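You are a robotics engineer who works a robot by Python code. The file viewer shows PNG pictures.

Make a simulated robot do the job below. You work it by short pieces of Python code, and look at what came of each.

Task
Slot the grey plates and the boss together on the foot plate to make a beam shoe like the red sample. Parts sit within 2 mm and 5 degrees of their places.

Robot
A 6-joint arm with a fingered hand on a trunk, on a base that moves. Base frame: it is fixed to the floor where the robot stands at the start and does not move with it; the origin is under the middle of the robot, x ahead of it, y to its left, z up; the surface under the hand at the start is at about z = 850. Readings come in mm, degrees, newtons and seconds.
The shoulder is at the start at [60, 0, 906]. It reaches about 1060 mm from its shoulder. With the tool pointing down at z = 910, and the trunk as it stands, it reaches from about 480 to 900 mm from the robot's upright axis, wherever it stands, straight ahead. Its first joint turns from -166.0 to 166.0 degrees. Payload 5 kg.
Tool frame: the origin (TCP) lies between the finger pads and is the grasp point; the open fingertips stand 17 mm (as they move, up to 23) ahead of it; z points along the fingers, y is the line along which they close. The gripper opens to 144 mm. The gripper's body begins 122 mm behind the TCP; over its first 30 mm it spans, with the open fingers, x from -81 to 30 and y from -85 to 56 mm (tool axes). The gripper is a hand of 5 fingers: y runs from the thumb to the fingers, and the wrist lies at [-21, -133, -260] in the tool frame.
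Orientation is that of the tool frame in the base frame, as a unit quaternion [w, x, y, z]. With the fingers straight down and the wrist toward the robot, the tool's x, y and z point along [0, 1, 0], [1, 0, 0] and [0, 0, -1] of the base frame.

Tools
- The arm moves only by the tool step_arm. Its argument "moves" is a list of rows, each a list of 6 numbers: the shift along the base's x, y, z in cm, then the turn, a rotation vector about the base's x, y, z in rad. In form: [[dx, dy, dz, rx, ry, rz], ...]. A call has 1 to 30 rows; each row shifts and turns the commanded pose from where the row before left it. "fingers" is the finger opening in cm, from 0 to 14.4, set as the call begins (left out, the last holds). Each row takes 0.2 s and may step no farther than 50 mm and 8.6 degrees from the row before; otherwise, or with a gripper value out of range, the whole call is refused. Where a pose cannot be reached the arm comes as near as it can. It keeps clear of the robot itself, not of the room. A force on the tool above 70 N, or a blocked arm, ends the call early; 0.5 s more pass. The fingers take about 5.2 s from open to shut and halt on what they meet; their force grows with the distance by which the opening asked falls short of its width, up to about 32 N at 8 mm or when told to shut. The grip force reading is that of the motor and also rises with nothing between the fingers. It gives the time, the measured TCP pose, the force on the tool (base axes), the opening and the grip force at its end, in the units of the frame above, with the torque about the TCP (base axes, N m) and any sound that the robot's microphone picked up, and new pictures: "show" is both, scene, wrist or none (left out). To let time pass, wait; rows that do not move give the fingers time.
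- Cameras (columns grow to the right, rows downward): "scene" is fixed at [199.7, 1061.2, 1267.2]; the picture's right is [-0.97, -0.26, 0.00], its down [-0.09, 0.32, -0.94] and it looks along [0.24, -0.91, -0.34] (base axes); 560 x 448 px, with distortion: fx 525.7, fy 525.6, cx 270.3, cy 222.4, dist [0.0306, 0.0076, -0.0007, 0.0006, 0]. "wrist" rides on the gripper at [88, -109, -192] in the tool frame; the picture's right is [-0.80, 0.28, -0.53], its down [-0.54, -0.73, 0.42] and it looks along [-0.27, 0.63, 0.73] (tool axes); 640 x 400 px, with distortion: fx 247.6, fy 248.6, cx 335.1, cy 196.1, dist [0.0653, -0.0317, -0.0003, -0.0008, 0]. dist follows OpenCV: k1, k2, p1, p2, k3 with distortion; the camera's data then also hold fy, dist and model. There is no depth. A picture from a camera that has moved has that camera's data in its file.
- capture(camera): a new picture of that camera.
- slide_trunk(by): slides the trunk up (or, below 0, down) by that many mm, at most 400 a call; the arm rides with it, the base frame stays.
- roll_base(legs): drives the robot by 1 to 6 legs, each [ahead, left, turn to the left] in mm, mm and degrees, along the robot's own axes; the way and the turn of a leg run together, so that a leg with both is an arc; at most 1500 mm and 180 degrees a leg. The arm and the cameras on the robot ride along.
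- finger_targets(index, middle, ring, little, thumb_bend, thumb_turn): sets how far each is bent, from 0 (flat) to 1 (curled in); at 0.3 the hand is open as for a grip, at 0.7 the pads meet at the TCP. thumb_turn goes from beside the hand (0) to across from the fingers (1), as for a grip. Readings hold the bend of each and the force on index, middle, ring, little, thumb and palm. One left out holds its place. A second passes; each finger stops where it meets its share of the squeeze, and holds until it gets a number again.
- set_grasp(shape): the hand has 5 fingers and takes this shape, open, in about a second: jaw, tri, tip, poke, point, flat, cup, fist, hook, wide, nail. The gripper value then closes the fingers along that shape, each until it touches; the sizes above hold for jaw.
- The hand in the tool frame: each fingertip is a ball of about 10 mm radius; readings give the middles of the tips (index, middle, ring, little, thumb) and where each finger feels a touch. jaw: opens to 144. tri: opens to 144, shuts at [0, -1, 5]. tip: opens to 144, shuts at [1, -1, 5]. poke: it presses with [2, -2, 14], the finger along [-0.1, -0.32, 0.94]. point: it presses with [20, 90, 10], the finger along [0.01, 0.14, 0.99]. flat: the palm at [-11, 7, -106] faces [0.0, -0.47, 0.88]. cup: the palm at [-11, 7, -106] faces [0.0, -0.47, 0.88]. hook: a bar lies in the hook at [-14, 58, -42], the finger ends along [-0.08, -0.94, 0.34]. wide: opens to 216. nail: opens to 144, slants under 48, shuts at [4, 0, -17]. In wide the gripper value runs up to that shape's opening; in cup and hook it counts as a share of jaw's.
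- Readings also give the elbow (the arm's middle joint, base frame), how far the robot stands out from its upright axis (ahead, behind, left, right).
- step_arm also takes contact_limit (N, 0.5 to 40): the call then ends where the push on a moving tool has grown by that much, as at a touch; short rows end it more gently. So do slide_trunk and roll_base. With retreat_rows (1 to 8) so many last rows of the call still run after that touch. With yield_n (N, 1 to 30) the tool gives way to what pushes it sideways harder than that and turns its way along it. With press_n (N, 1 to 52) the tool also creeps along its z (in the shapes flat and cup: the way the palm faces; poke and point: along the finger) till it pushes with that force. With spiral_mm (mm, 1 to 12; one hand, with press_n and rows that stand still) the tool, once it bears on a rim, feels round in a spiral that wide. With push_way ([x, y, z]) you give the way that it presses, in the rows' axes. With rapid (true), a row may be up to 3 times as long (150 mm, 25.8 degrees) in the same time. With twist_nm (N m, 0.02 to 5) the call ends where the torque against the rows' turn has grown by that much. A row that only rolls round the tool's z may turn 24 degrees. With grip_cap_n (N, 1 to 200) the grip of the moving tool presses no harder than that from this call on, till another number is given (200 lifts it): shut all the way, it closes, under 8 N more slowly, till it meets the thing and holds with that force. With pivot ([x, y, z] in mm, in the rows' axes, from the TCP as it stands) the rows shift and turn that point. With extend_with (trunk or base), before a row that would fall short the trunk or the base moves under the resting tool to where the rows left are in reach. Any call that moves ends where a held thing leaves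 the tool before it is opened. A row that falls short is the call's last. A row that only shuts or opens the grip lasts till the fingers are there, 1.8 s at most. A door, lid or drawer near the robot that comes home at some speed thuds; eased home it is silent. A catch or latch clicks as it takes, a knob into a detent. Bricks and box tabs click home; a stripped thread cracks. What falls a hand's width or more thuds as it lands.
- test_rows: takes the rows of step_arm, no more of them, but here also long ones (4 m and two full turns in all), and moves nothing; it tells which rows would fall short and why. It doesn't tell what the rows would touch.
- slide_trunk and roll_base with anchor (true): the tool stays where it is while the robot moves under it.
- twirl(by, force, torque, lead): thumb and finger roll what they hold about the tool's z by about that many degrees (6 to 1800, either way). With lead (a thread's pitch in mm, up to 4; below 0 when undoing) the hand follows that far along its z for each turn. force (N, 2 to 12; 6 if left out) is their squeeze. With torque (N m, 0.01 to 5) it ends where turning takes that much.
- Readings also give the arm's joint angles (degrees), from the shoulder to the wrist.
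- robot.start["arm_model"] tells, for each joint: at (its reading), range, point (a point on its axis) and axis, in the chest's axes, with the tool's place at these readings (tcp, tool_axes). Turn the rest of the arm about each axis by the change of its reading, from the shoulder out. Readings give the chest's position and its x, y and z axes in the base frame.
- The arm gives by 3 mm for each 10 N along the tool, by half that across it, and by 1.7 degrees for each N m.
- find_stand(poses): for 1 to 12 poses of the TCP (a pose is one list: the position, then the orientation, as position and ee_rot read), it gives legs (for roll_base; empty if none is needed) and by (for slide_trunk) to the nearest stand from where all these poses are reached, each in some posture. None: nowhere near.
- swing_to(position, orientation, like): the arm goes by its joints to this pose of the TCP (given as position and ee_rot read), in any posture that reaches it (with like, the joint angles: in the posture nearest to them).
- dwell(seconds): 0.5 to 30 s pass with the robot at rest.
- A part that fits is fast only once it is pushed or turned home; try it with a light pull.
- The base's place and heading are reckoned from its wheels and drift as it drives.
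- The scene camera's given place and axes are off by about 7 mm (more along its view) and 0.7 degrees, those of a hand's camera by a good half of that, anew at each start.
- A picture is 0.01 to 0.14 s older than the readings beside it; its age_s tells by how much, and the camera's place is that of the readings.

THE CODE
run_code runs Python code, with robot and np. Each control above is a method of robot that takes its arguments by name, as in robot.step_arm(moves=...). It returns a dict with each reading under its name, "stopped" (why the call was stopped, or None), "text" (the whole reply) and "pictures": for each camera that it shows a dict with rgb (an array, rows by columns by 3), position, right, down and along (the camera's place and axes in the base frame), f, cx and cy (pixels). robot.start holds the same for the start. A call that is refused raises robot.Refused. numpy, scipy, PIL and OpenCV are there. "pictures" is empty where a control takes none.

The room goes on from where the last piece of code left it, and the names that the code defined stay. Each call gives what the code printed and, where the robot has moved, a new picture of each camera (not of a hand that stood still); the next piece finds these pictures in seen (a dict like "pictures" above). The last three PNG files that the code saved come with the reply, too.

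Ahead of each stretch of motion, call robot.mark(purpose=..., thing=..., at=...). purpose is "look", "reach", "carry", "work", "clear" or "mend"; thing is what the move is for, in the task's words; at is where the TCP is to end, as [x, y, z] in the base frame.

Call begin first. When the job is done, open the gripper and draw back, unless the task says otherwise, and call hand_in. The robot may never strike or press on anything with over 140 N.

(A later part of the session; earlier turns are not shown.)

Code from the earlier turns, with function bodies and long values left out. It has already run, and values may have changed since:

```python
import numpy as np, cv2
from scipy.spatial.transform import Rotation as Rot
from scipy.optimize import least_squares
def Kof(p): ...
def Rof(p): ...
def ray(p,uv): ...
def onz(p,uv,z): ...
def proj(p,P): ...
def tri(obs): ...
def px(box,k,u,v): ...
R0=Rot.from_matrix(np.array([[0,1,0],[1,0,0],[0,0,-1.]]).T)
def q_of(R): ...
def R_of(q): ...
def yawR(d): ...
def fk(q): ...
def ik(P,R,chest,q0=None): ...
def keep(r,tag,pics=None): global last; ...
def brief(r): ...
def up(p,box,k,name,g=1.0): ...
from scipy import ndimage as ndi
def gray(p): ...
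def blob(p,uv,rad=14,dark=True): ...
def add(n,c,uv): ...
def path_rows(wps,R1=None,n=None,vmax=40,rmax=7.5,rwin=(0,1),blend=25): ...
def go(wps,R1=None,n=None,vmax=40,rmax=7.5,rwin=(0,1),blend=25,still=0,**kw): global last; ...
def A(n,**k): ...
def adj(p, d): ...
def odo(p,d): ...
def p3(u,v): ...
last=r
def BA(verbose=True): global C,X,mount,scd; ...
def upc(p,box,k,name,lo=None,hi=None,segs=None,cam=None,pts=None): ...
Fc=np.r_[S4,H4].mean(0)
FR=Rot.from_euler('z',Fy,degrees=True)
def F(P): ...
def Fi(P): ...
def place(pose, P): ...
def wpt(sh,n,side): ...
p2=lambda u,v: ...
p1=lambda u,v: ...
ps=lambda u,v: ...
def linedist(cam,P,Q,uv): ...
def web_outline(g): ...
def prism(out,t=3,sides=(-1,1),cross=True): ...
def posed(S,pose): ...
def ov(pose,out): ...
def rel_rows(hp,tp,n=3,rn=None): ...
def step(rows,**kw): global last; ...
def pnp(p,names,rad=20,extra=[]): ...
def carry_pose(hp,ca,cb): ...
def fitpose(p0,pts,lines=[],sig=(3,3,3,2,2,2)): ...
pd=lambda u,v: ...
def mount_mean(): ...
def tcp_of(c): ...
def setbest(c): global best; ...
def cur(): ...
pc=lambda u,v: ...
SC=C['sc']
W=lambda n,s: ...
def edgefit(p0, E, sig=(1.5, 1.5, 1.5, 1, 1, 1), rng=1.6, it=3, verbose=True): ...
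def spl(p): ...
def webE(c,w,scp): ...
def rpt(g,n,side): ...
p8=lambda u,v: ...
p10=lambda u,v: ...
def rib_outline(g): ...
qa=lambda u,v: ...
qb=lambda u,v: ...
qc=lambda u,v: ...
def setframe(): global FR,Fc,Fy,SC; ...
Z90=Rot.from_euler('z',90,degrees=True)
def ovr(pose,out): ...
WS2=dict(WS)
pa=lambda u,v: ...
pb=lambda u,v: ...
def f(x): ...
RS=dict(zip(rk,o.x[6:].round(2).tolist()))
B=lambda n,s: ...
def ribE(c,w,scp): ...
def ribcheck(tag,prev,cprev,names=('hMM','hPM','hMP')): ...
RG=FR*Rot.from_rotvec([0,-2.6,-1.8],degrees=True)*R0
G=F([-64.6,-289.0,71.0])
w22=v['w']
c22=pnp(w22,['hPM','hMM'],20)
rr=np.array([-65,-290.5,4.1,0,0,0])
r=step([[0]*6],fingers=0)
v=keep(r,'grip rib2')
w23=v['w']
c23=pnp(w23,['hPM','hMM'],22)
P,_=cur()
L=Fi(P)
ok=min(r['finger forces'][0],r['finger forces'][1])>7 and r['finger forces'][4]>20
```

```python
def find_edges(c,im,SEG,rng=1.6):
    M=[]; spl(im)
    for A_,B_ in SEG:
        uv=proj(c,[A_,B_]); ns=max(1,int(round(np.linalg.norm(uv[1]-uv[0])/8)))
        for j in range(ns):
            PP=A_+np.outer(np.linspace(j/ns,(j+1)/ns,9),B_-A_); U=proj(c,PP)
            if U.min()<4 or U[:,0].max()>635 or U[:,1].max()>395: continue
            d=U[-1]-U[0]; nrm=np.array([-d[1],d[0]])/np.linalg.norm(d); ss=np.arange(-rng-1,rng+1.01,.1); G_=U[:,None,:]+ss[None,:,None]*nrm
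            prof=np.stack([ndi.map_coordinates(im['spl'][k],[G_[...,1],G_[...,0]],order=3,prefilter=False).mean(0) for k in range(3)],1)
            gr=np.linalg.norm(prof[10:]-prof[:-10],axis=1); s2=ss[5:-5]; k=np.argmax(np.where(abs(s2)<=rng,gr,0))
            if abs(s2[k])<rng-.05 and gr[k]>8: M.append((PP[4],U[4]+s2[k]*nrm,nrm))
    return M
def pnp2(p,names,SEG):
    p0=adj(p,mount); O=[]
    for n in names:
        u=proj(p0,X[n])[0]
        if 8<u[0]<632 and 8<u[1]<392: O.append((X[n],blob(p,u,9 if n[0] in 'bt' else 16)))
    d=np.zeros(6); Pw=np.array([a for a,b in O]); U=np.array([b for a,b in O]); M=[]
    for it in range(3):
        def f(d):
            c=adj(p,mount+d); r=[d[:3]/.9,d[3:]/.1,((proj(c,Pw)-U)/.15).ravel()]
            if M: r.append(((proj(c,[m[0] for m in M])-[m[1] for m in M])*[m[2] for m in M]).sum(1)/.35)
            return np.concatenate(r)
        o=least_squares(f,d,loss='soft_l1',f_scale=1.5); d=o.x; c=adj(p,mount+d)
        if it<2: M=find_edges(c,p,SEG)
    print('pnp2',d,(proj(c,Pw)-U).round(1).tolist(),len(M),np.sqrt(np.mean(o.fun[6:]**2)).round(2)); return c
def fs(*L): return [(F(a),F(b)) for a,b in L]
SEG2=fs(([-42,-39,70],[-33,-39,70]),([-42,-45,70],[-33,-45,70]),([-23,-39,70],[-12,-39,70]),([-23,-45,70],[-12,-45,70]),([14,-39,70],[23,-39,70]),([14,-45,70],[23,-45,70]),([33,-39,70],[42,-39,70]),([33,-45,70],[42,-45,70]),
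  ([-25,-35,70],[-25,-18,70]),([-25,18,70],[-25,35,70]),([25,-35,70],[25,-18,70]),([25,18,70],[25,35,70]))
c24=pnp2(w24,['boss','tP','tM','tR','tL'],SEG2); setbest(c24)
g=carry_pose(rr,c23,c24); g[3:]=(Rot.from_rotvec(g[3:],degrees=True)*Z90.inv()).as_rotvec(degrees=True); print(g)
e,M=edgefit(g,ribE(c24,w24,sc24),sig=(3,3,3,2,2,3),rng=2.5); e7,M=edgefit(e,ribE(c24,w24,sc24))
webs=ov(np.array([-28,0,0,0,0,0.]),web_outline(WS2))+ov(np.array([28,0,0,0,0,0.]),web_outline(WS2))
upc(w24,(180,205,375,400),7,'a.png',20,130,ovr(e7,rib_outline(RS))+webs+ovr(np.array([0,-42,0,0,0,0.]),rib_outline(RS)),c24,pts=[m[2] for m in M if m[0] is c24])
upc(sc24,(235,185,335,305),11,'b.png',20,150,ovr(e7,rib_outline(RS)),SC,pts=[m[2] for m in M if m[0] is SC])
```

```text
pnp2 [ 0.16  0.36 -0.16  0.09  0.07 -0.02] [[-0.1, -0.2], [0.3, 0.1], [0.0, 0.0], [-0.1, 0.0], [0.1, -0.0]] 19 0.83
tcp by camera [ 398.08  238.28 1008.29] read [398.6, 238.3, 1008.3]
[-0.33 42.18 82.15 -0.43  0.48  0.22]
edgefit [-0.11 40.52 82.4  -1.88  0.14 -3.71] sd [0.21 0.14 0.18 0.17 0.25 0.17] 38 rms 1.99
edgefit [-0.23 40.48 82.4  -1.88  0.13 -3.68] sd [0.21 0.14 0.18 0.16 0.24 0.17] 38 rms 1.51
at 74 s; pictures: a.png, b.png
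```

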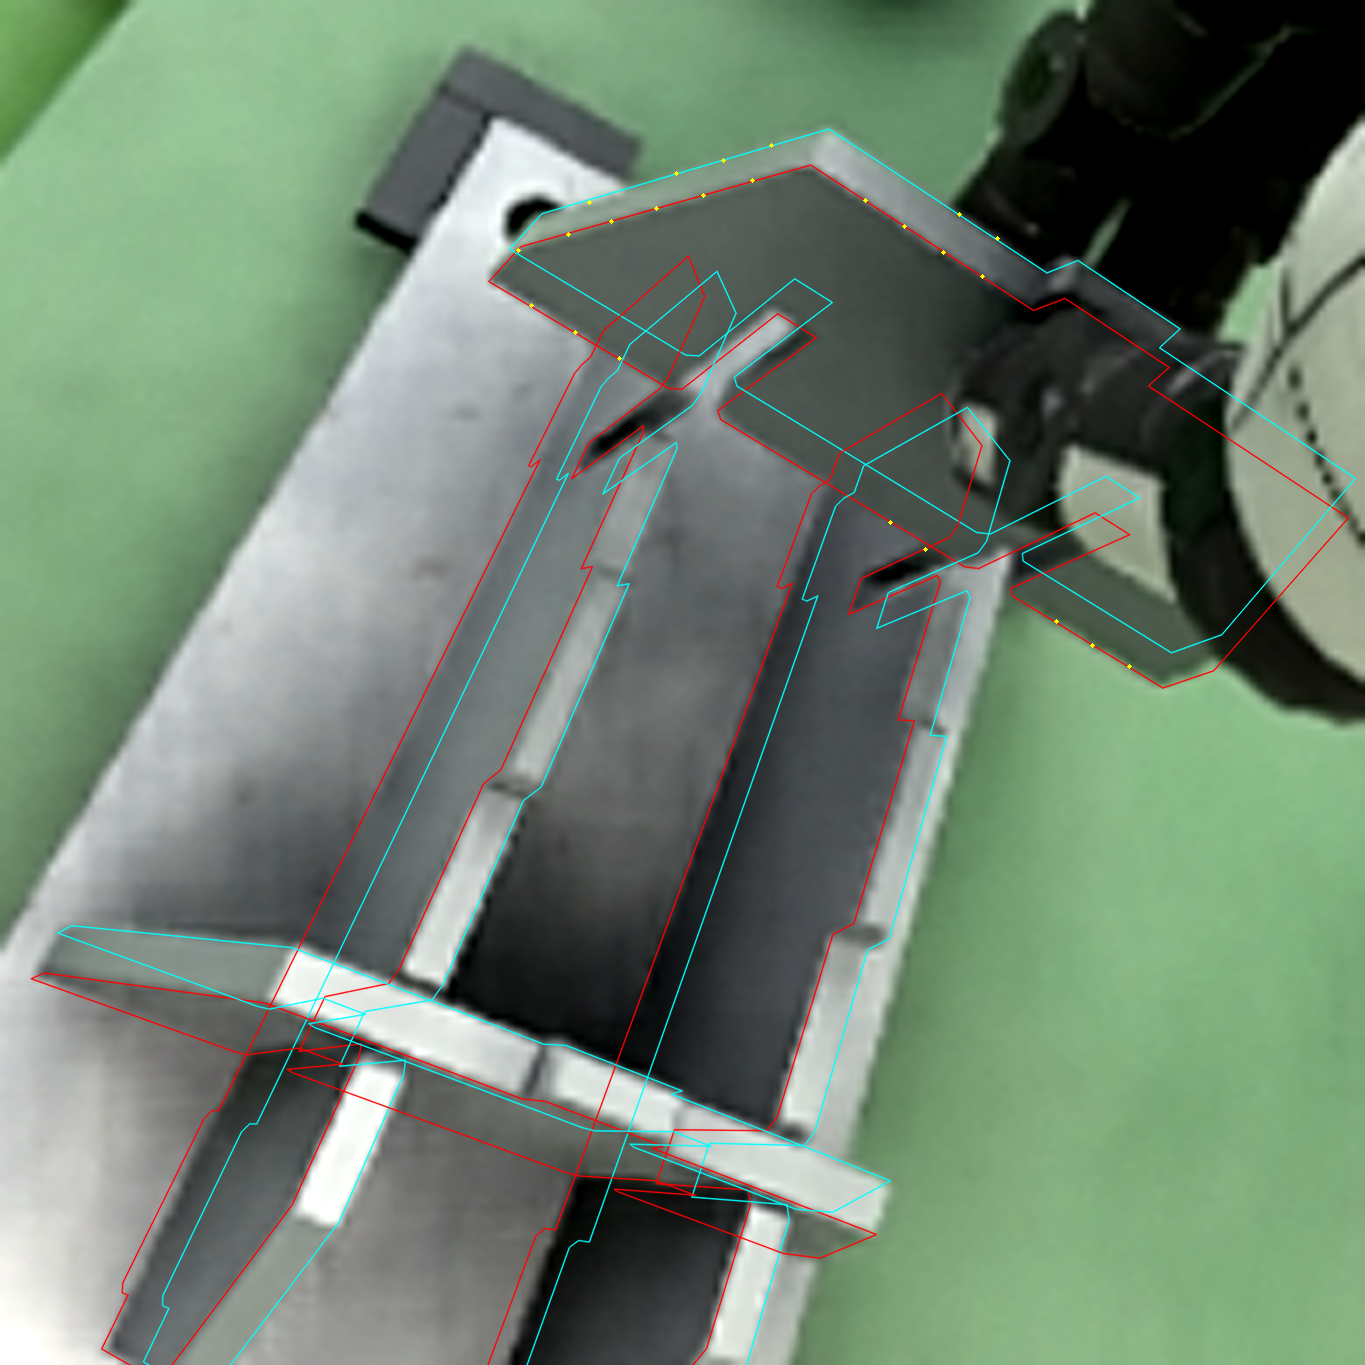

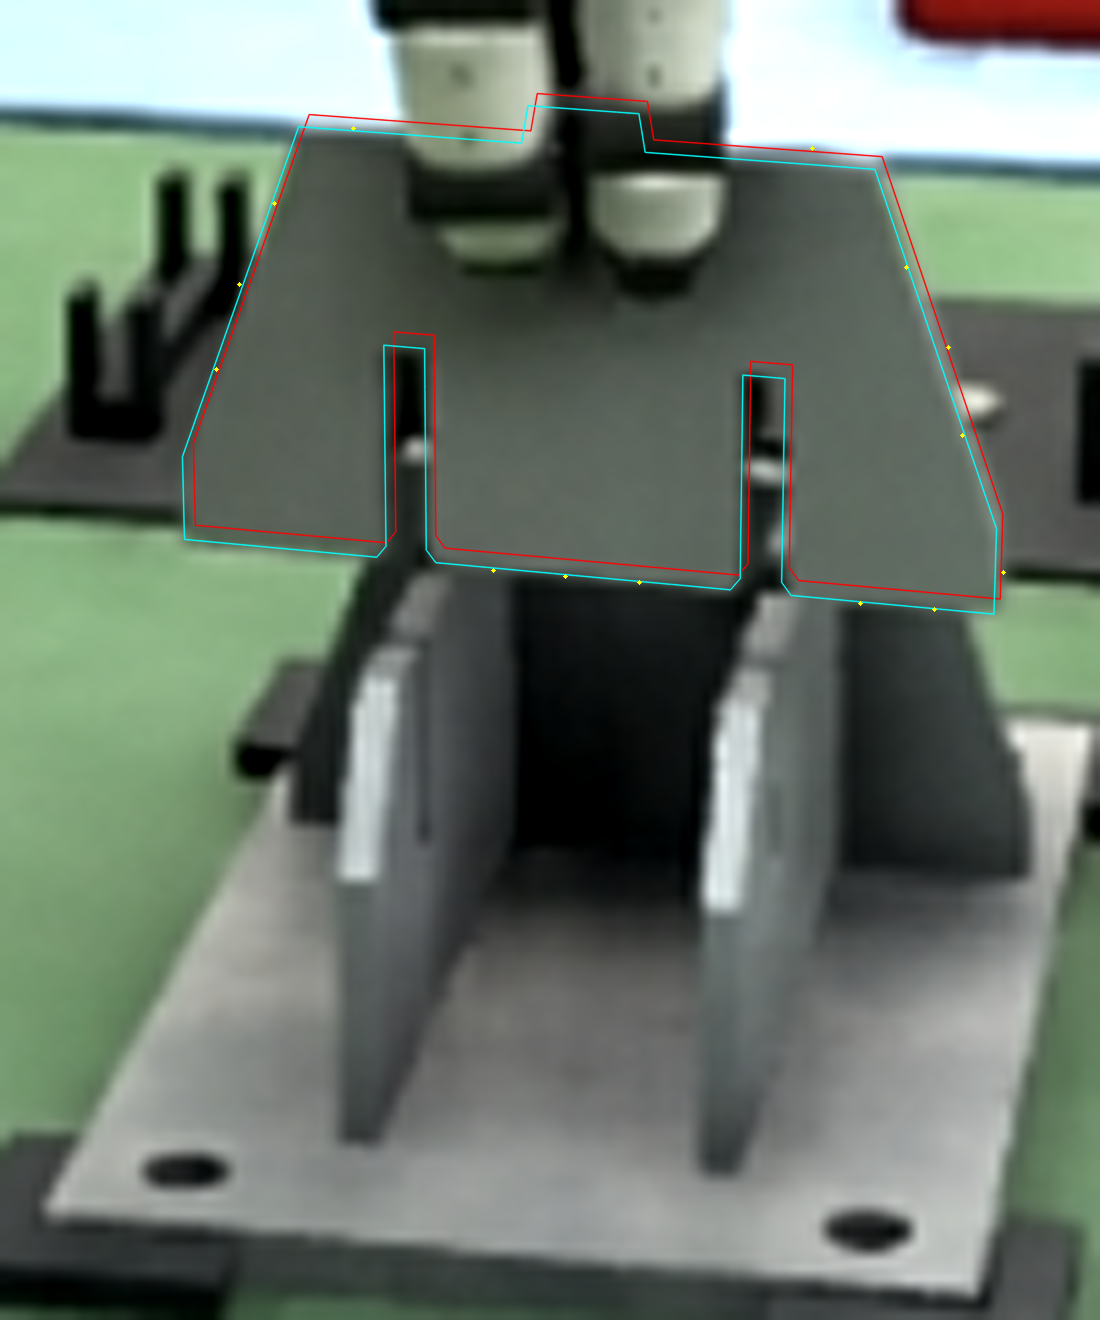

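```python
def ribE(c,w,scp):
    w=spl(w);scp=spl(scp)
    return [(c,w,B('knee',-1),B('top',-1),.1,.9,.3),(c,w,B('knee',1),B('top',1),.1,.9,.3),(c,w,B('top',-1),B('tf',-1),.15,.85,.3),(c,w,B('top',1),B('tf',1),.5,.85,.3),
    (c,w,B('bot',-1),B('smo',-1),.1,.8,.3),(c,w,B('smi',-1),B('-smi',-1),.45,.9,.3),(c,w,B('-bot',-1),B('-smo',-1),.1,.8,.3),(c,w,B('bot',-1),B('knee',1),.1,.9,.4),
    (SC,scp,B('knee',0),B('top',0),.15,.85,.4),(SC,scp,B('-knee',1),B('-top',1),.15,.9,.25),(SC,scp,B('top',0),B('tf',0),.1,.45,.6),(SC,scp,B('-top',0),B('-tf',0),.1,.4,.6),
    (SC,scp,B('bot',1),B('smo',1),.1,.8,.25),(SC,scp,B('smi',1),B('-smi',1),.2,.9,.25),(SC,scp,B('bot',-1),B('knee',-1),.1,.9,.25)]
def ribcheck2(tag,prev,cprev):
    v=keep(last,tag); w=v['w']; scp=v['c']; c=pnp2(w,['boss','tP','tM','tR','tL'],SEG2); setbest(c)
    g=carry_pose(prev,cprev,c); print('rigid',g); e,M=edgefit(g,ribE(c,w,scp),sig=(2,2,2,2,2,2),rng=2.5,verbose=False); e,M=edgefit(e,ribE(c,w,scp))
    upc(w,(215,195,375,335),9,'a.png',20,130,ovr(e,rib_outline(RS))+webs,c,pts=[m[2] for m in M if m[0] is c])
    upc(scp,(235,185,335,305),11,'b.png',20,150,ovr(e,rib_outline(RS)),SC,pts=[m[2] for m in M if m[0] is SC])
    return e,g,c
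e7,M=edgefit(e7,ribE(c24,w24,sc24))
r=step(rel_rows(e7,np.array([0,42.0,73.5,0,0,0]),4,4),contact_limit=4)
e8,g8,c25=ribcheck2('near rib2',e7,c24)
```

```text
edgefit [-0.08 40.53 82.21 -1.99  0.14 -3.72] sd [0.21 0.14 0.19 0.17 0.26 0.18] 37 rms 0.85
shift [-0.14 -0.92 -8.64] turn [2.   0.02 3.72]
{'stopped': None, 'time_s': 75.4, 'position': [397.8, 236.6, 999.4], 'ee_rot': [-0.007, -0.056, 0.998, 0.038], 'wrist_force': [0.5, -0.8, -3.4], 'ft_torque': [-0.03, 0.02, -0.01], 'opening': 0.1, 'grip_force': 31.8, 'finger forces': [12.8, 15.5, 0.0, 0.0, 28.2, 0.0], 'fingertips': [[10.4, 9.1, 4.4], [-12.3, 9.4, 5.3], [-36.2, -5.9, -92.8], [-53.5, -8.1, -99.7], [0.2, -12.0, 4.6]]}
pnp2 [-0.52  0.77  1.09  0.03  0.1  -0.04] [[-0.0, -0.3], [0.4, 0.2], [-0.0, 0.1], [0.1, 0.0], [0.1, -0.0]] 19 0.89
tcp by camera [397.76 237.42 998.83] read [397.8, 236.6, 999.4]
rigid [-0.45 42.03 72.7  -0.06  0.21 -0.08]
edgefit [-0.75 42.02 72.71  0.02  0.58  0.03] sd [0.22 0.15 0.2  0.16 0.26 0.18] 39 rms 1.16
at 75 s; pictures: scene, wrist, a.png, b.png
```

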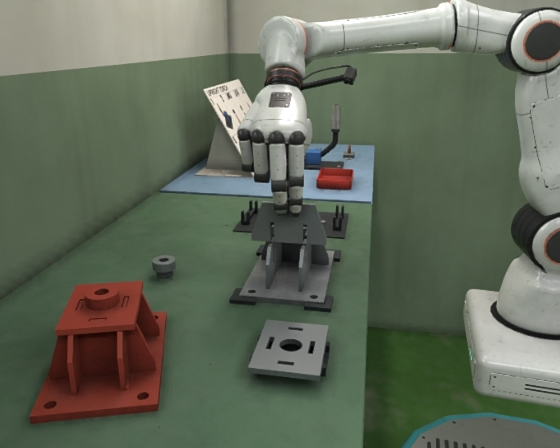

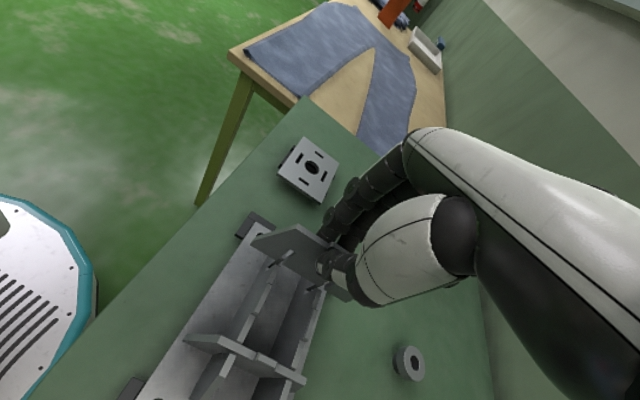

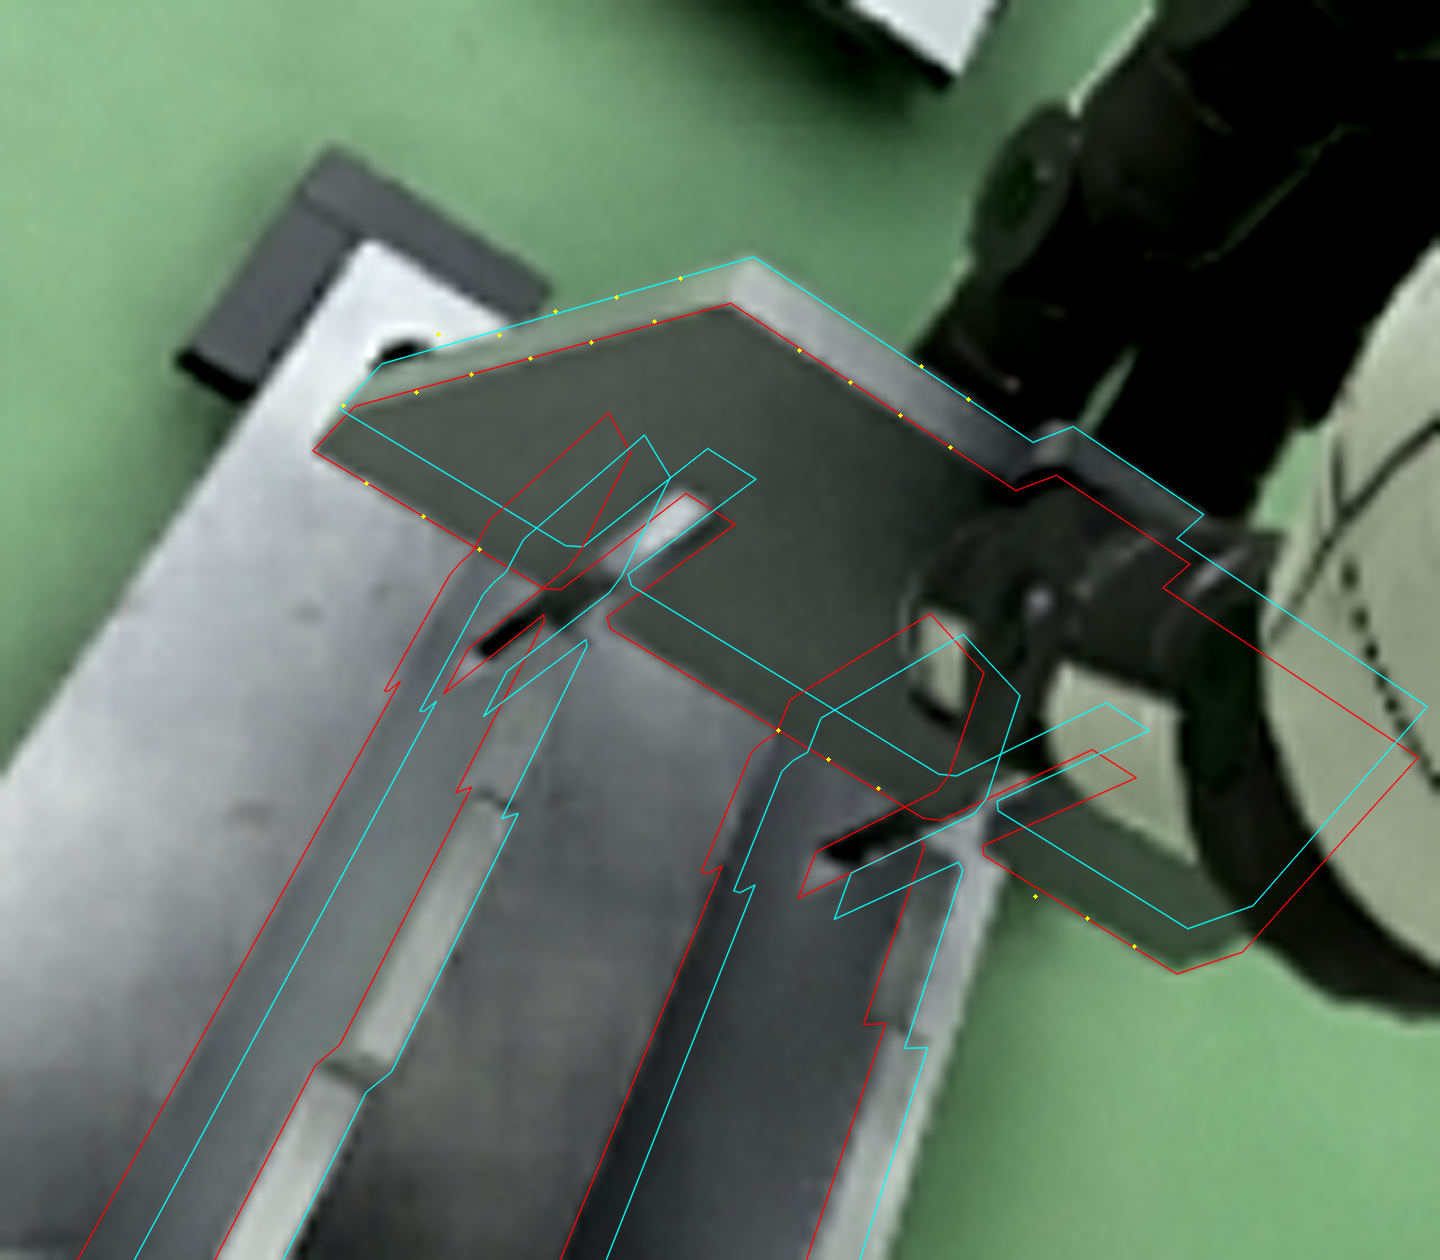

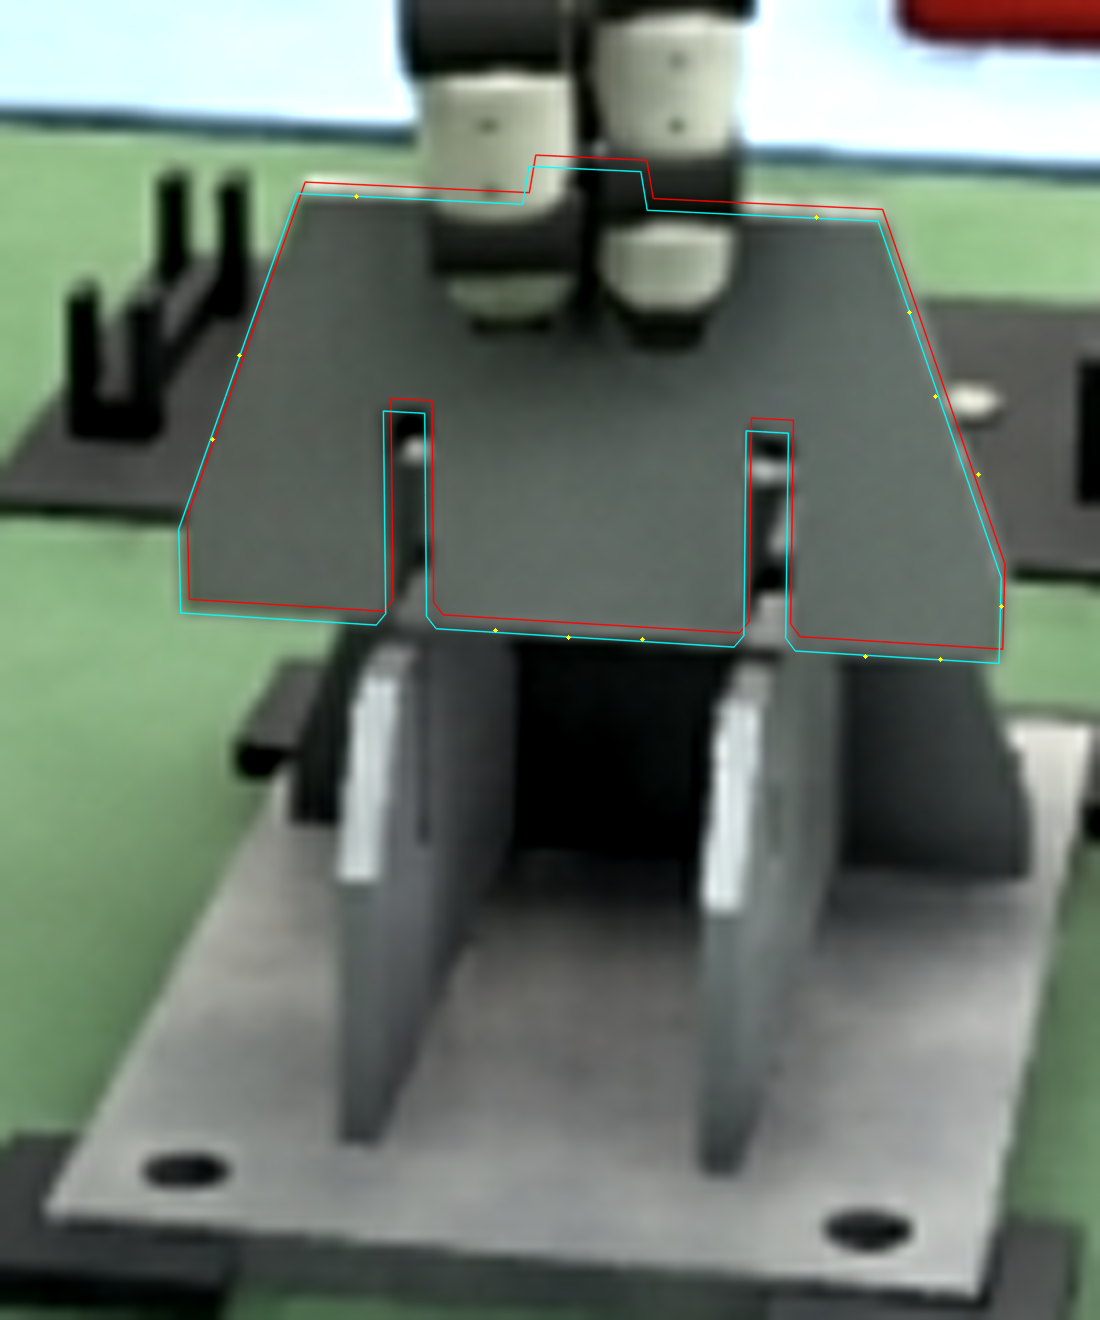

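```python
P,_=cur()
robot.mark(purpose='work',thing='grey plate (second short rib): slide down into the webs',at=[P[0],P[1],P[2]-73])
h=np.array([-0.5,42.0,72.7,0,0.3,0])
r=step(rel_rows(h,np.array([-0.2,42.1,71,0,0,0]),1,1)+[[0,0,-.25,0,0,0]]*2+[[0,0,-.4,0,0,0]]*6+[[0,0,-.3,0,0,0]],contact_limit=7)
e9,g9,c26=ribcheck2('mid rib2',e8,c25)
```

```text
shift [-0.05  0.1  -1.71] turn [ 0.02 -0.3   0.  ]
{'stopped': None, 'time_s': 77.9, 'position': [398.0, 237.8, 965.7], 'ee_rot': [-0.003, -0.057, 0.998, 0.039], 'wrist_force': [0.0, -0.5, -1.9], 'ft_torque': [-0.06, 0.01, 0.03], 'opening': 0.6, 'grip_force': 32.3, 'finger forces': [12.6, 15.8, 0.1, 0.1, 29.0, 0.0], 'fingertips': [[11.4, 8.8, 5.0], [-12.3, 9.4, 5.3], [-36.2, -5.9, -92.8], [-53.5, -8.1, -99.7], [0.2, -12.0, 4.6]]}
pnp2 [ 0.78  0.86 -0.07  0.15  0.11 -0.09] [[-0.1, -0.3], [0.4, 0.1], [0.1, -0.0], [-0.0, 0.1], [0.0, 0.0]] 20 1.06
tcp by camera [397.85 238.31 965.23] read [398.0, 237.8, 965.7]
rigid [-0.11 42.97 39.07  0.08  0.13  0.05]
edgefit [-0.49 42.3  39.14 -0.55  0.35  1.28] sd [0.21 0.14 0.2  0.16 0.27 0.19] 39 rms 0.87
at 78 s; pictures: scene, wrist, a.png, b.png
```

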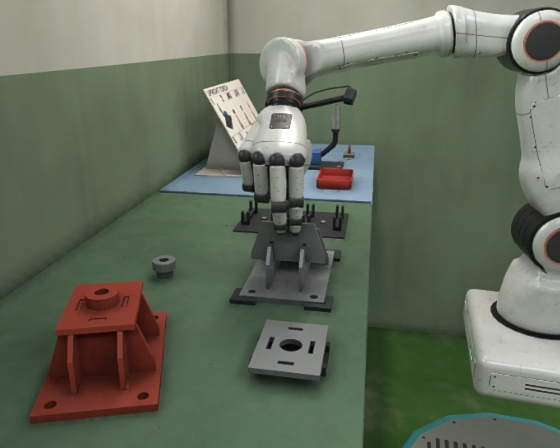

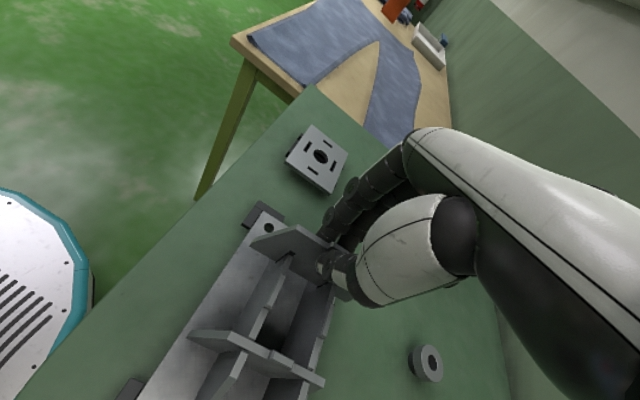

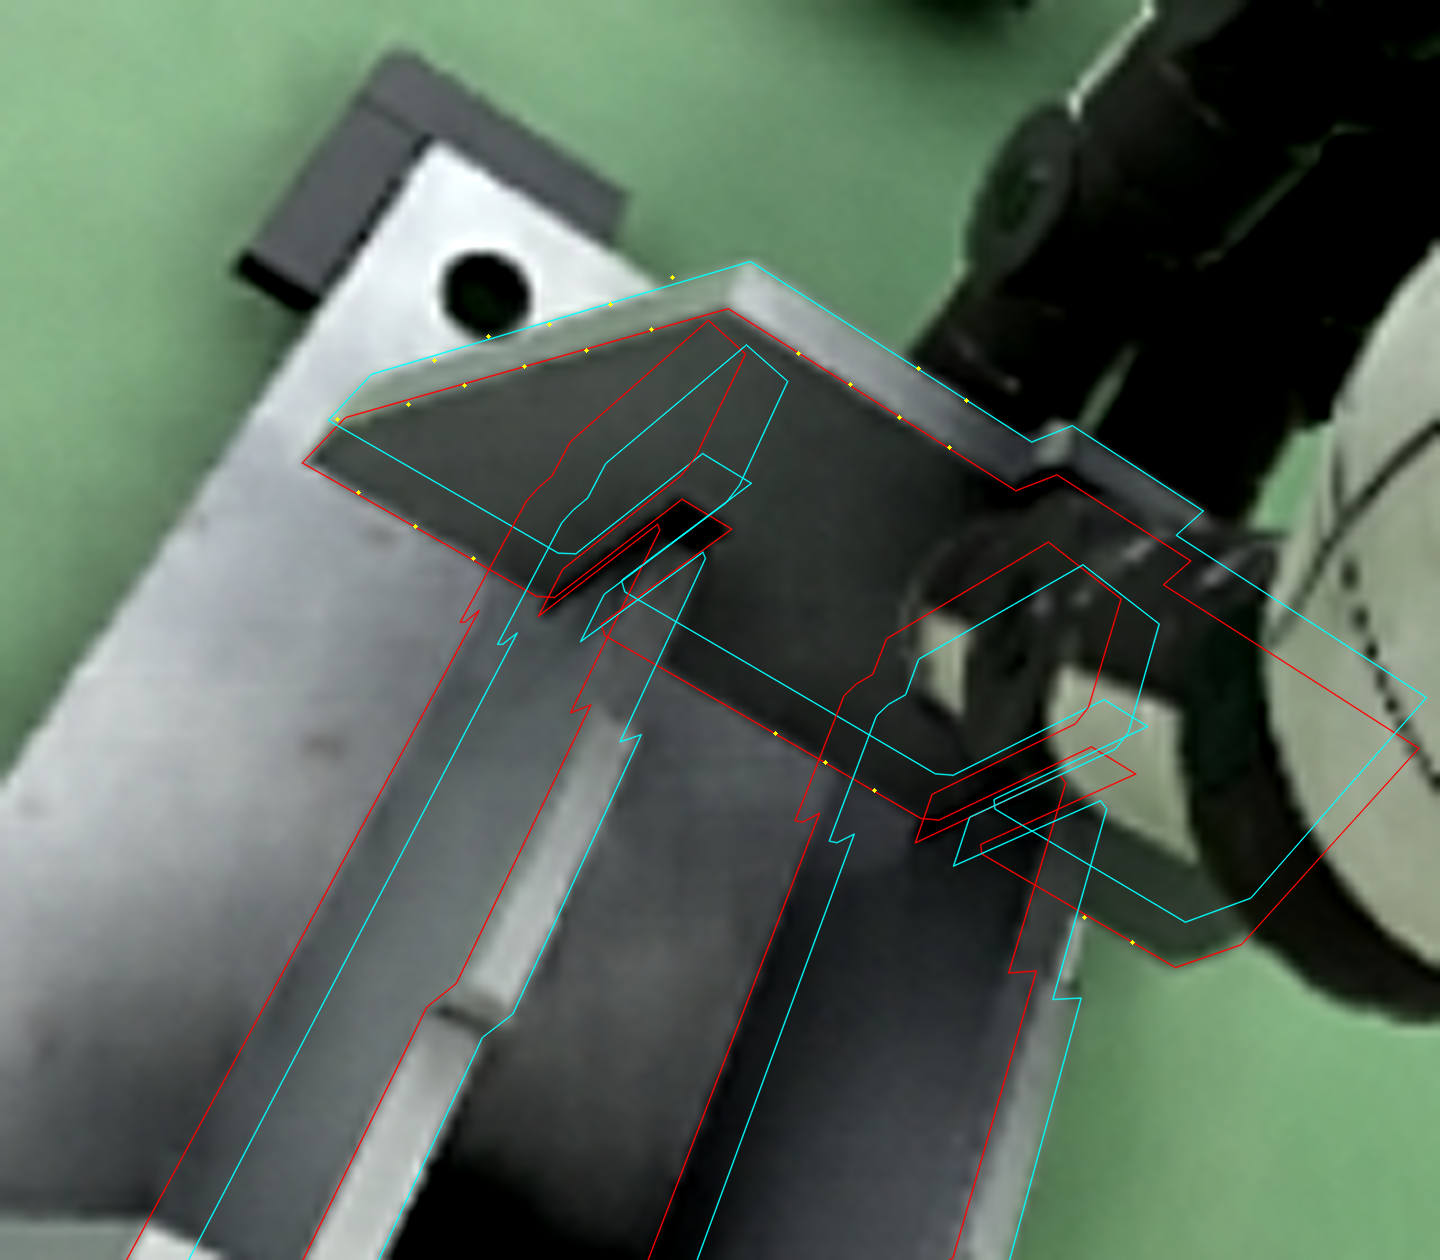

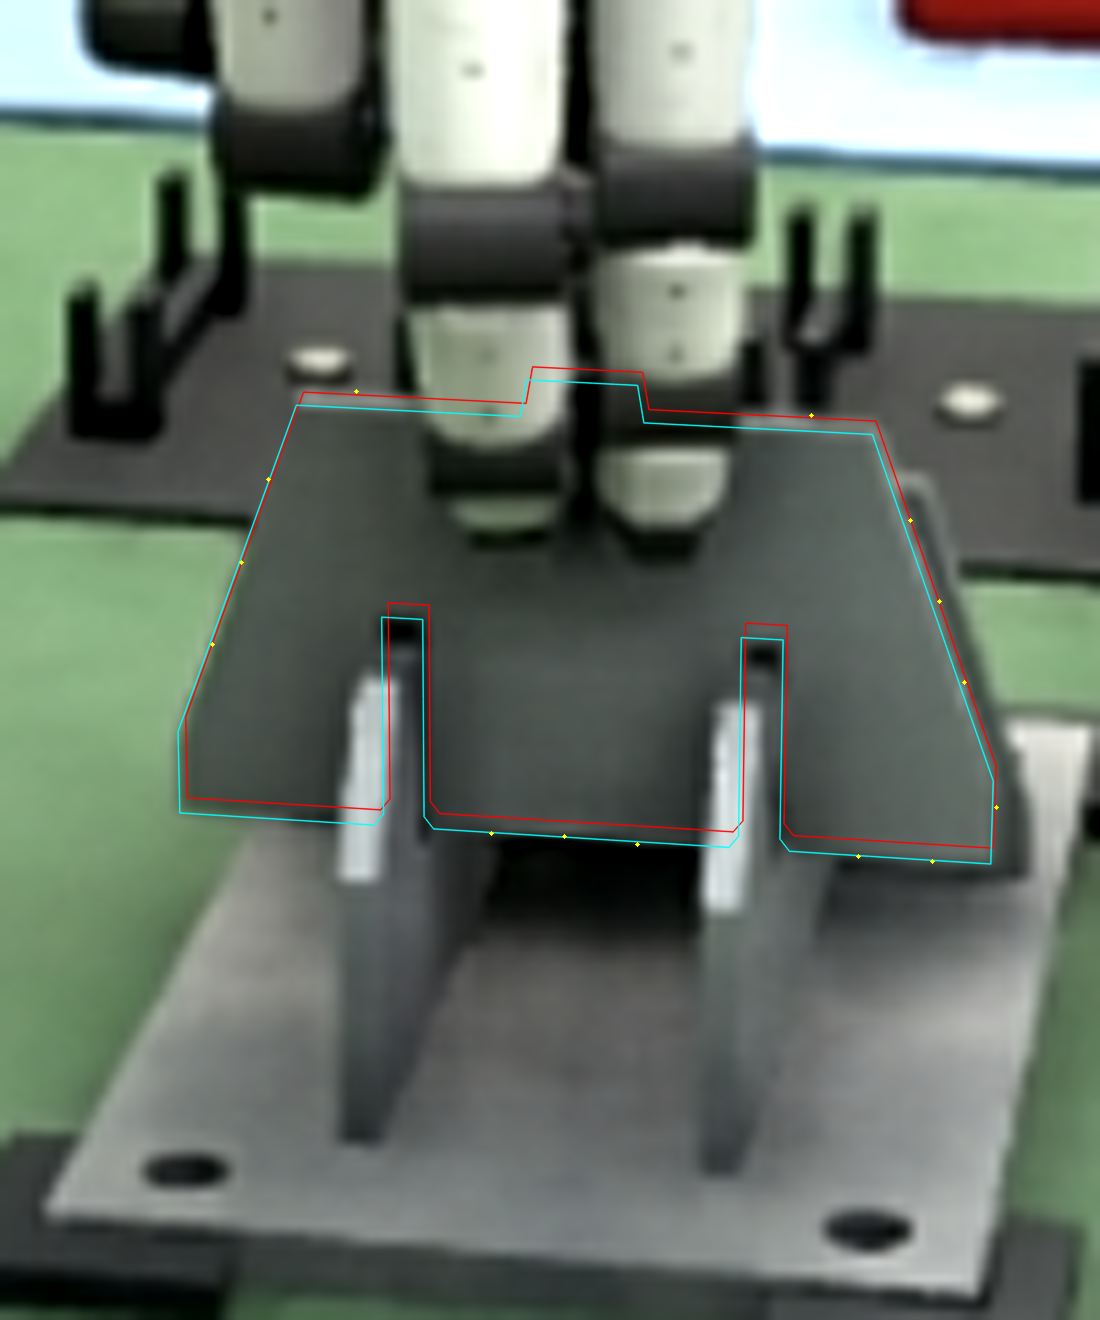

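```python
h=e9.copy(); h[4]=0.1
r=step(rel_rows(h,np.array([-0.3,42.0,37,0,0,0]),2,2)+[[0,0,-.17,0,0,0]]*4+[[0,0,-.38,0,0,0]]*7+[[0,0,-.2,0,0,0]]*4+[[0]*6]*2,contact_limit=13)
e10,g10,c27=ribcheck2('in rib2',e9,c26)
```

```text
shift [ 0.17 -0.91 -2.13] turn [ 0.55 -0.06 -1.28]
{'stopped': None, 'time_s': 81.9, 'position': [396.6, 237.3, 925.9], 'ee_rot': [-0.001, -0.047, 0.998, 0.045], 'wrist_force': [-2.2, -0.2, 5.4], 'ft_torque': [-0.01, 0.08, -0.01], 'opening': 1.8, 'grip_force': 32.5, 'finger forces': [15.3, 16.8, 0.1, 0.0, 30.5, 0.1], 'fingertips': [[12.6, 9.2, 4.9], [-15.7, 9.2, 5.9], [-36.2, -5.9, -92.8], [-53.5, -8.1, -99.7], [-1.4, -11.5, 2.4]]}
mean force [-3.06, 0.43, 5.66]
pnp2 [-0.25  2.37 -0.53  0.18  0.09 -0.06] [[-0.0, -0.1], [0.3, 0.0], [-0.1, -0.0], [-0.1, -0.0], [0.1, 0.1]] 21 0.98
tcp by camera [397.53 236.68 925.56] read [396.6, 237.3, 925.9]
rigid [-0.86 41.7  -0.54  0.31  0.26  0.05]
edgefit [ 0.52 43.   -1.23  0.36  1.05  1.26] sd [0.23 0.23 0.29 0.18 0.31 0.27] 36 rms 1.75
at 82 s; pictures: scene, wrist, a.png, b.png
```

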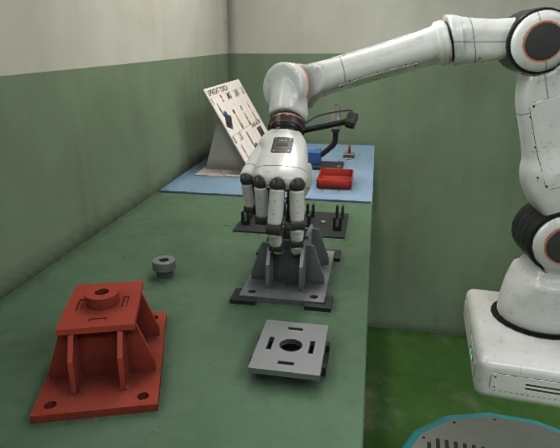

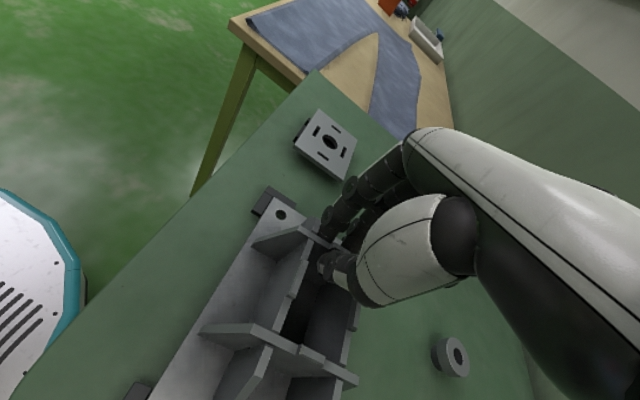

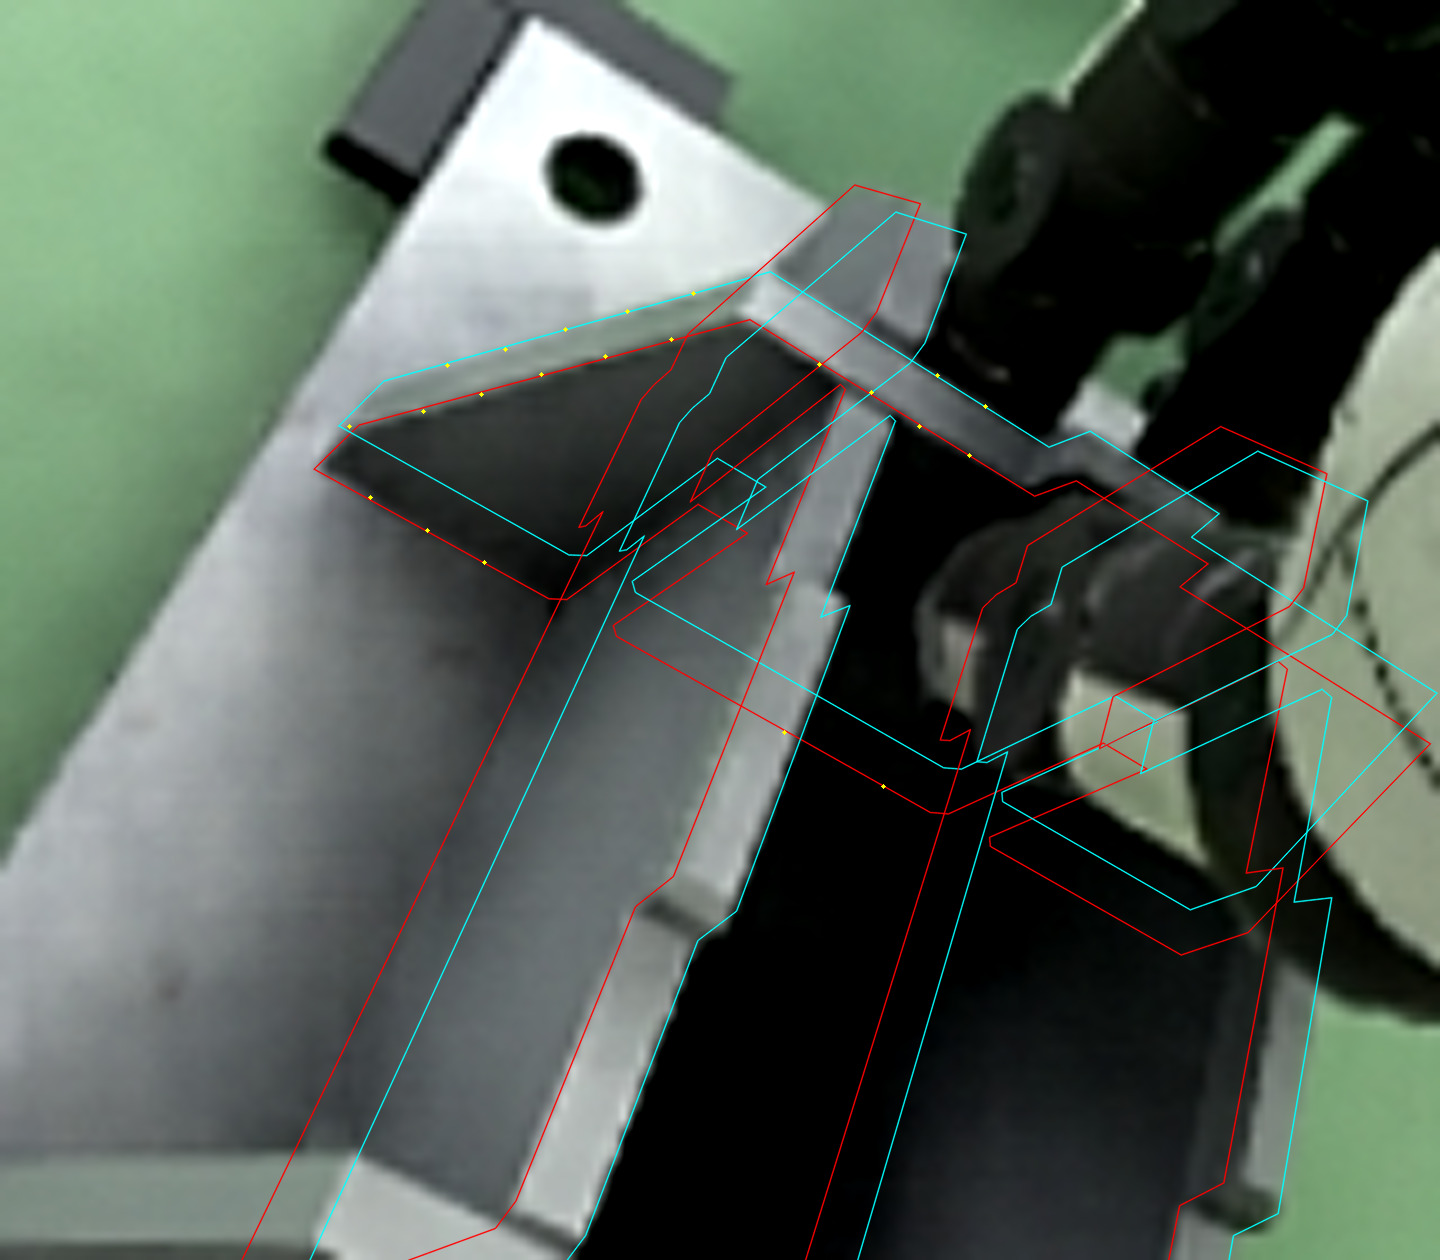

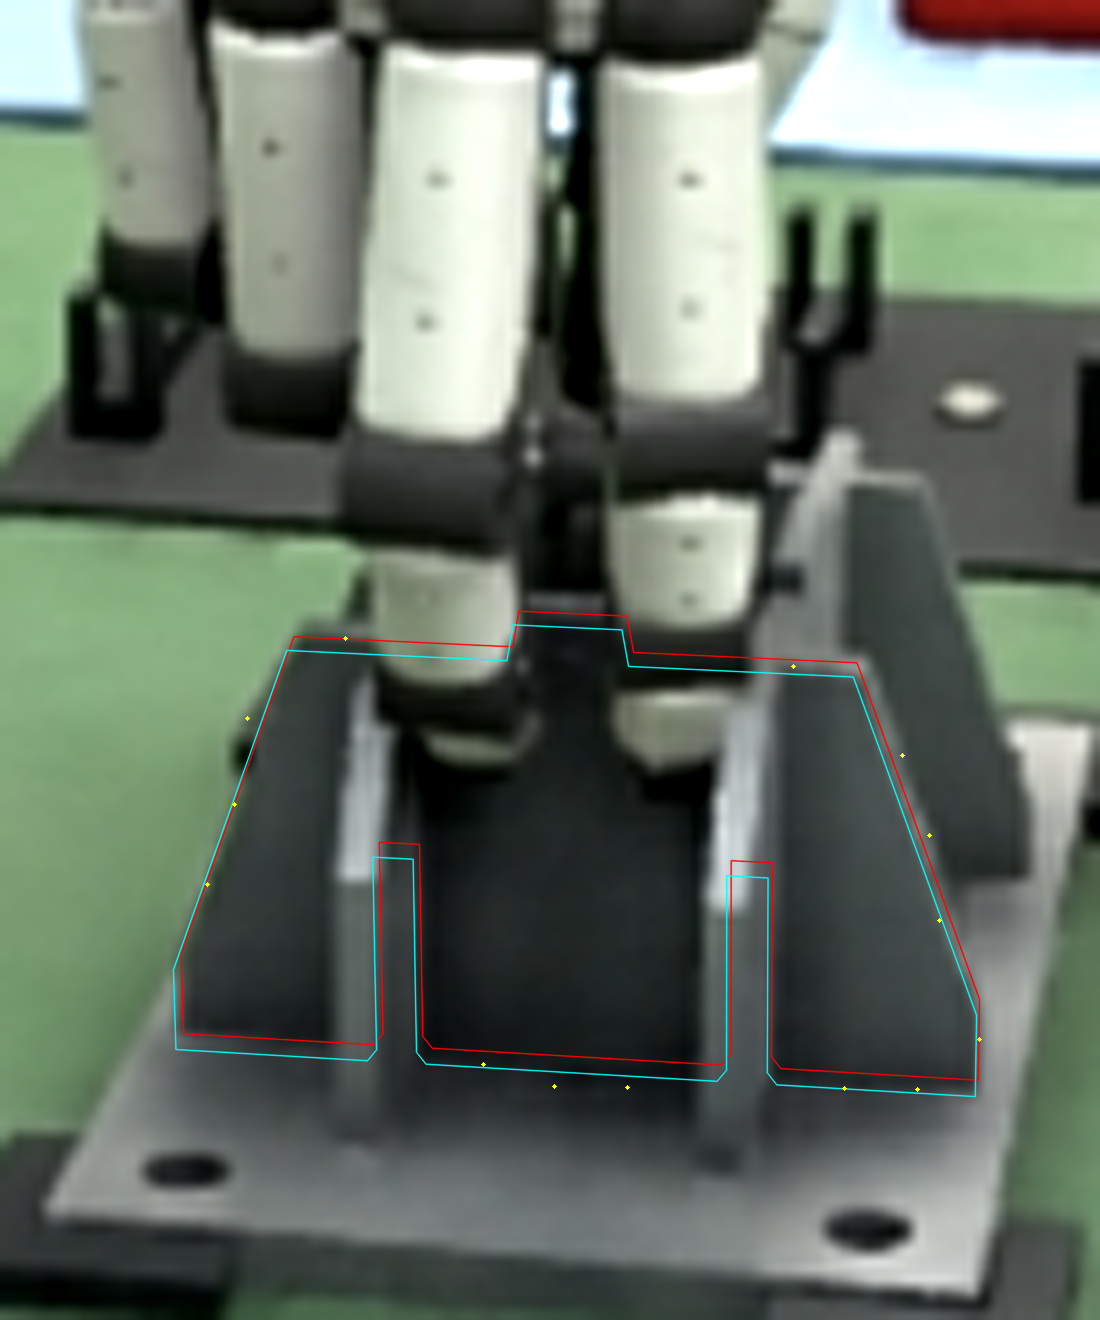

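```python
for z in(3.8,):
    for a in[(1218,422),(1208,472),(1166,742),(1160,783),(240,320),(120,608)]: print(Fi(onz(SC,qc(*a),Fc[2]+z)))
for a,b in[((63,776),(75,852)),((1080,897),(1072,972))]:
    Pt=onz(SC,qc(*a),Fc[2]+11.8); zs=np.linspace(0,12,121); print('thick',zs[np.argmin(np.linalg.norm(proj(SC,Pt-np.outer(zs,[0,0,1]))-qc(*b),axis=1))])
robot.mark(purpose='clear',thing='grey plate (second short rib)',at=[397,237,975])
r=step([[0,0,.25,0,0,0],[0,0,.2,0,0,0],[0]*6],fingers=1.6)
RT=FR*Rot.from_rotvec([0,-0.7,0],degrees=True)*R0
G=F([-39.5,260.3,12.8]); print(G)
P,_=cur()
rows=path_rows([(P[0],P[1],995),G+[0,0,105],G+[0,0,45]],RT,n=22,vmax=32,blend=30,rwin=(.12,.9))
print(robot.test_rows(moves=rows)['text'])
robot.mark(purpose='reach',thing='grey top plate on its stand',at=G.tolist())
r=step(rows,fingers=11.0)
v=keep(r,'above top'); w28=v['w']; sc28=v['c']
upc(w28,(170,150,400,380),6,'a.png',10,150)
upc(sc28,(220,210,370,400),7,'b.png',10,150)
```

```text
[-90.27 229.81   3.8 ]
[-90.08 238.93   3.8 ]
[-90.19 284.53   3.8 ]
[-90.23 290.98   3.8 ]
[  8.67 229.99   3.8 ]
[  9.16 282.05   3.8 ]
thick 8.0
thick 7.800000000000001
{'stopped': None, 'time_s': 83.0, 'position': [397.6, 236.5, 926.8], 'ee_rot': [-0.001, -0.046, 0.998, 0.045], 'wrist_force': [0.3, -0.6, -0.2], 'ft_torque': [0.02, -0.02, 0.01], 'opening': 16.9, 'grip_force': 0.0, 'finger forces': [0.2, 0.1, 0.1, 0.0, 0.1, 0.0], 'fingertips': [[13.1, 18.1, 4.9], [-14.5, 16.0, 4.9], [-36.1, -9.3, -86.5], [-52.5, -10.4, -95.9], [-0.7, -18.7, 3.8]]}
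[342.89 451.19 872.6 ]
every row is in reach
fingertips at the last pose, as now bent (base frame): [[362.0, 464.0, 912.0], [362.0, 439.0, 911.0], [337.0, 415.0, 1002.0], [335.0, 398.0, 1011.0], [324.0, 448.0, 913.0]]
{'stopped': None, 'time_s': 87.9, 'position': [343.0, 451.1, 918.3], 'ee_rot': [0.005, 0.68, 0.734, 0.0], 'wrist_force': [0.0, 0.7, 0.0], 'ft_torque': [0.02, 0.05, 0.0], 'opening': 108.5, 'grip_force': 0.0, 'finger forces': [0.1, 0.1, 0.0, 0.0, 0.0, 0.0], 'fingertips': [[11.9, 64.9, 5.6], [-11.4, 64.8, 6.3], [-36.3, -9.9, -79.8], [-51.9, -11.2, -87.6], [-0.3, -66.4, 3.9]]}
at 88 s; pictures: scene, wrist, a.png, b.png
```

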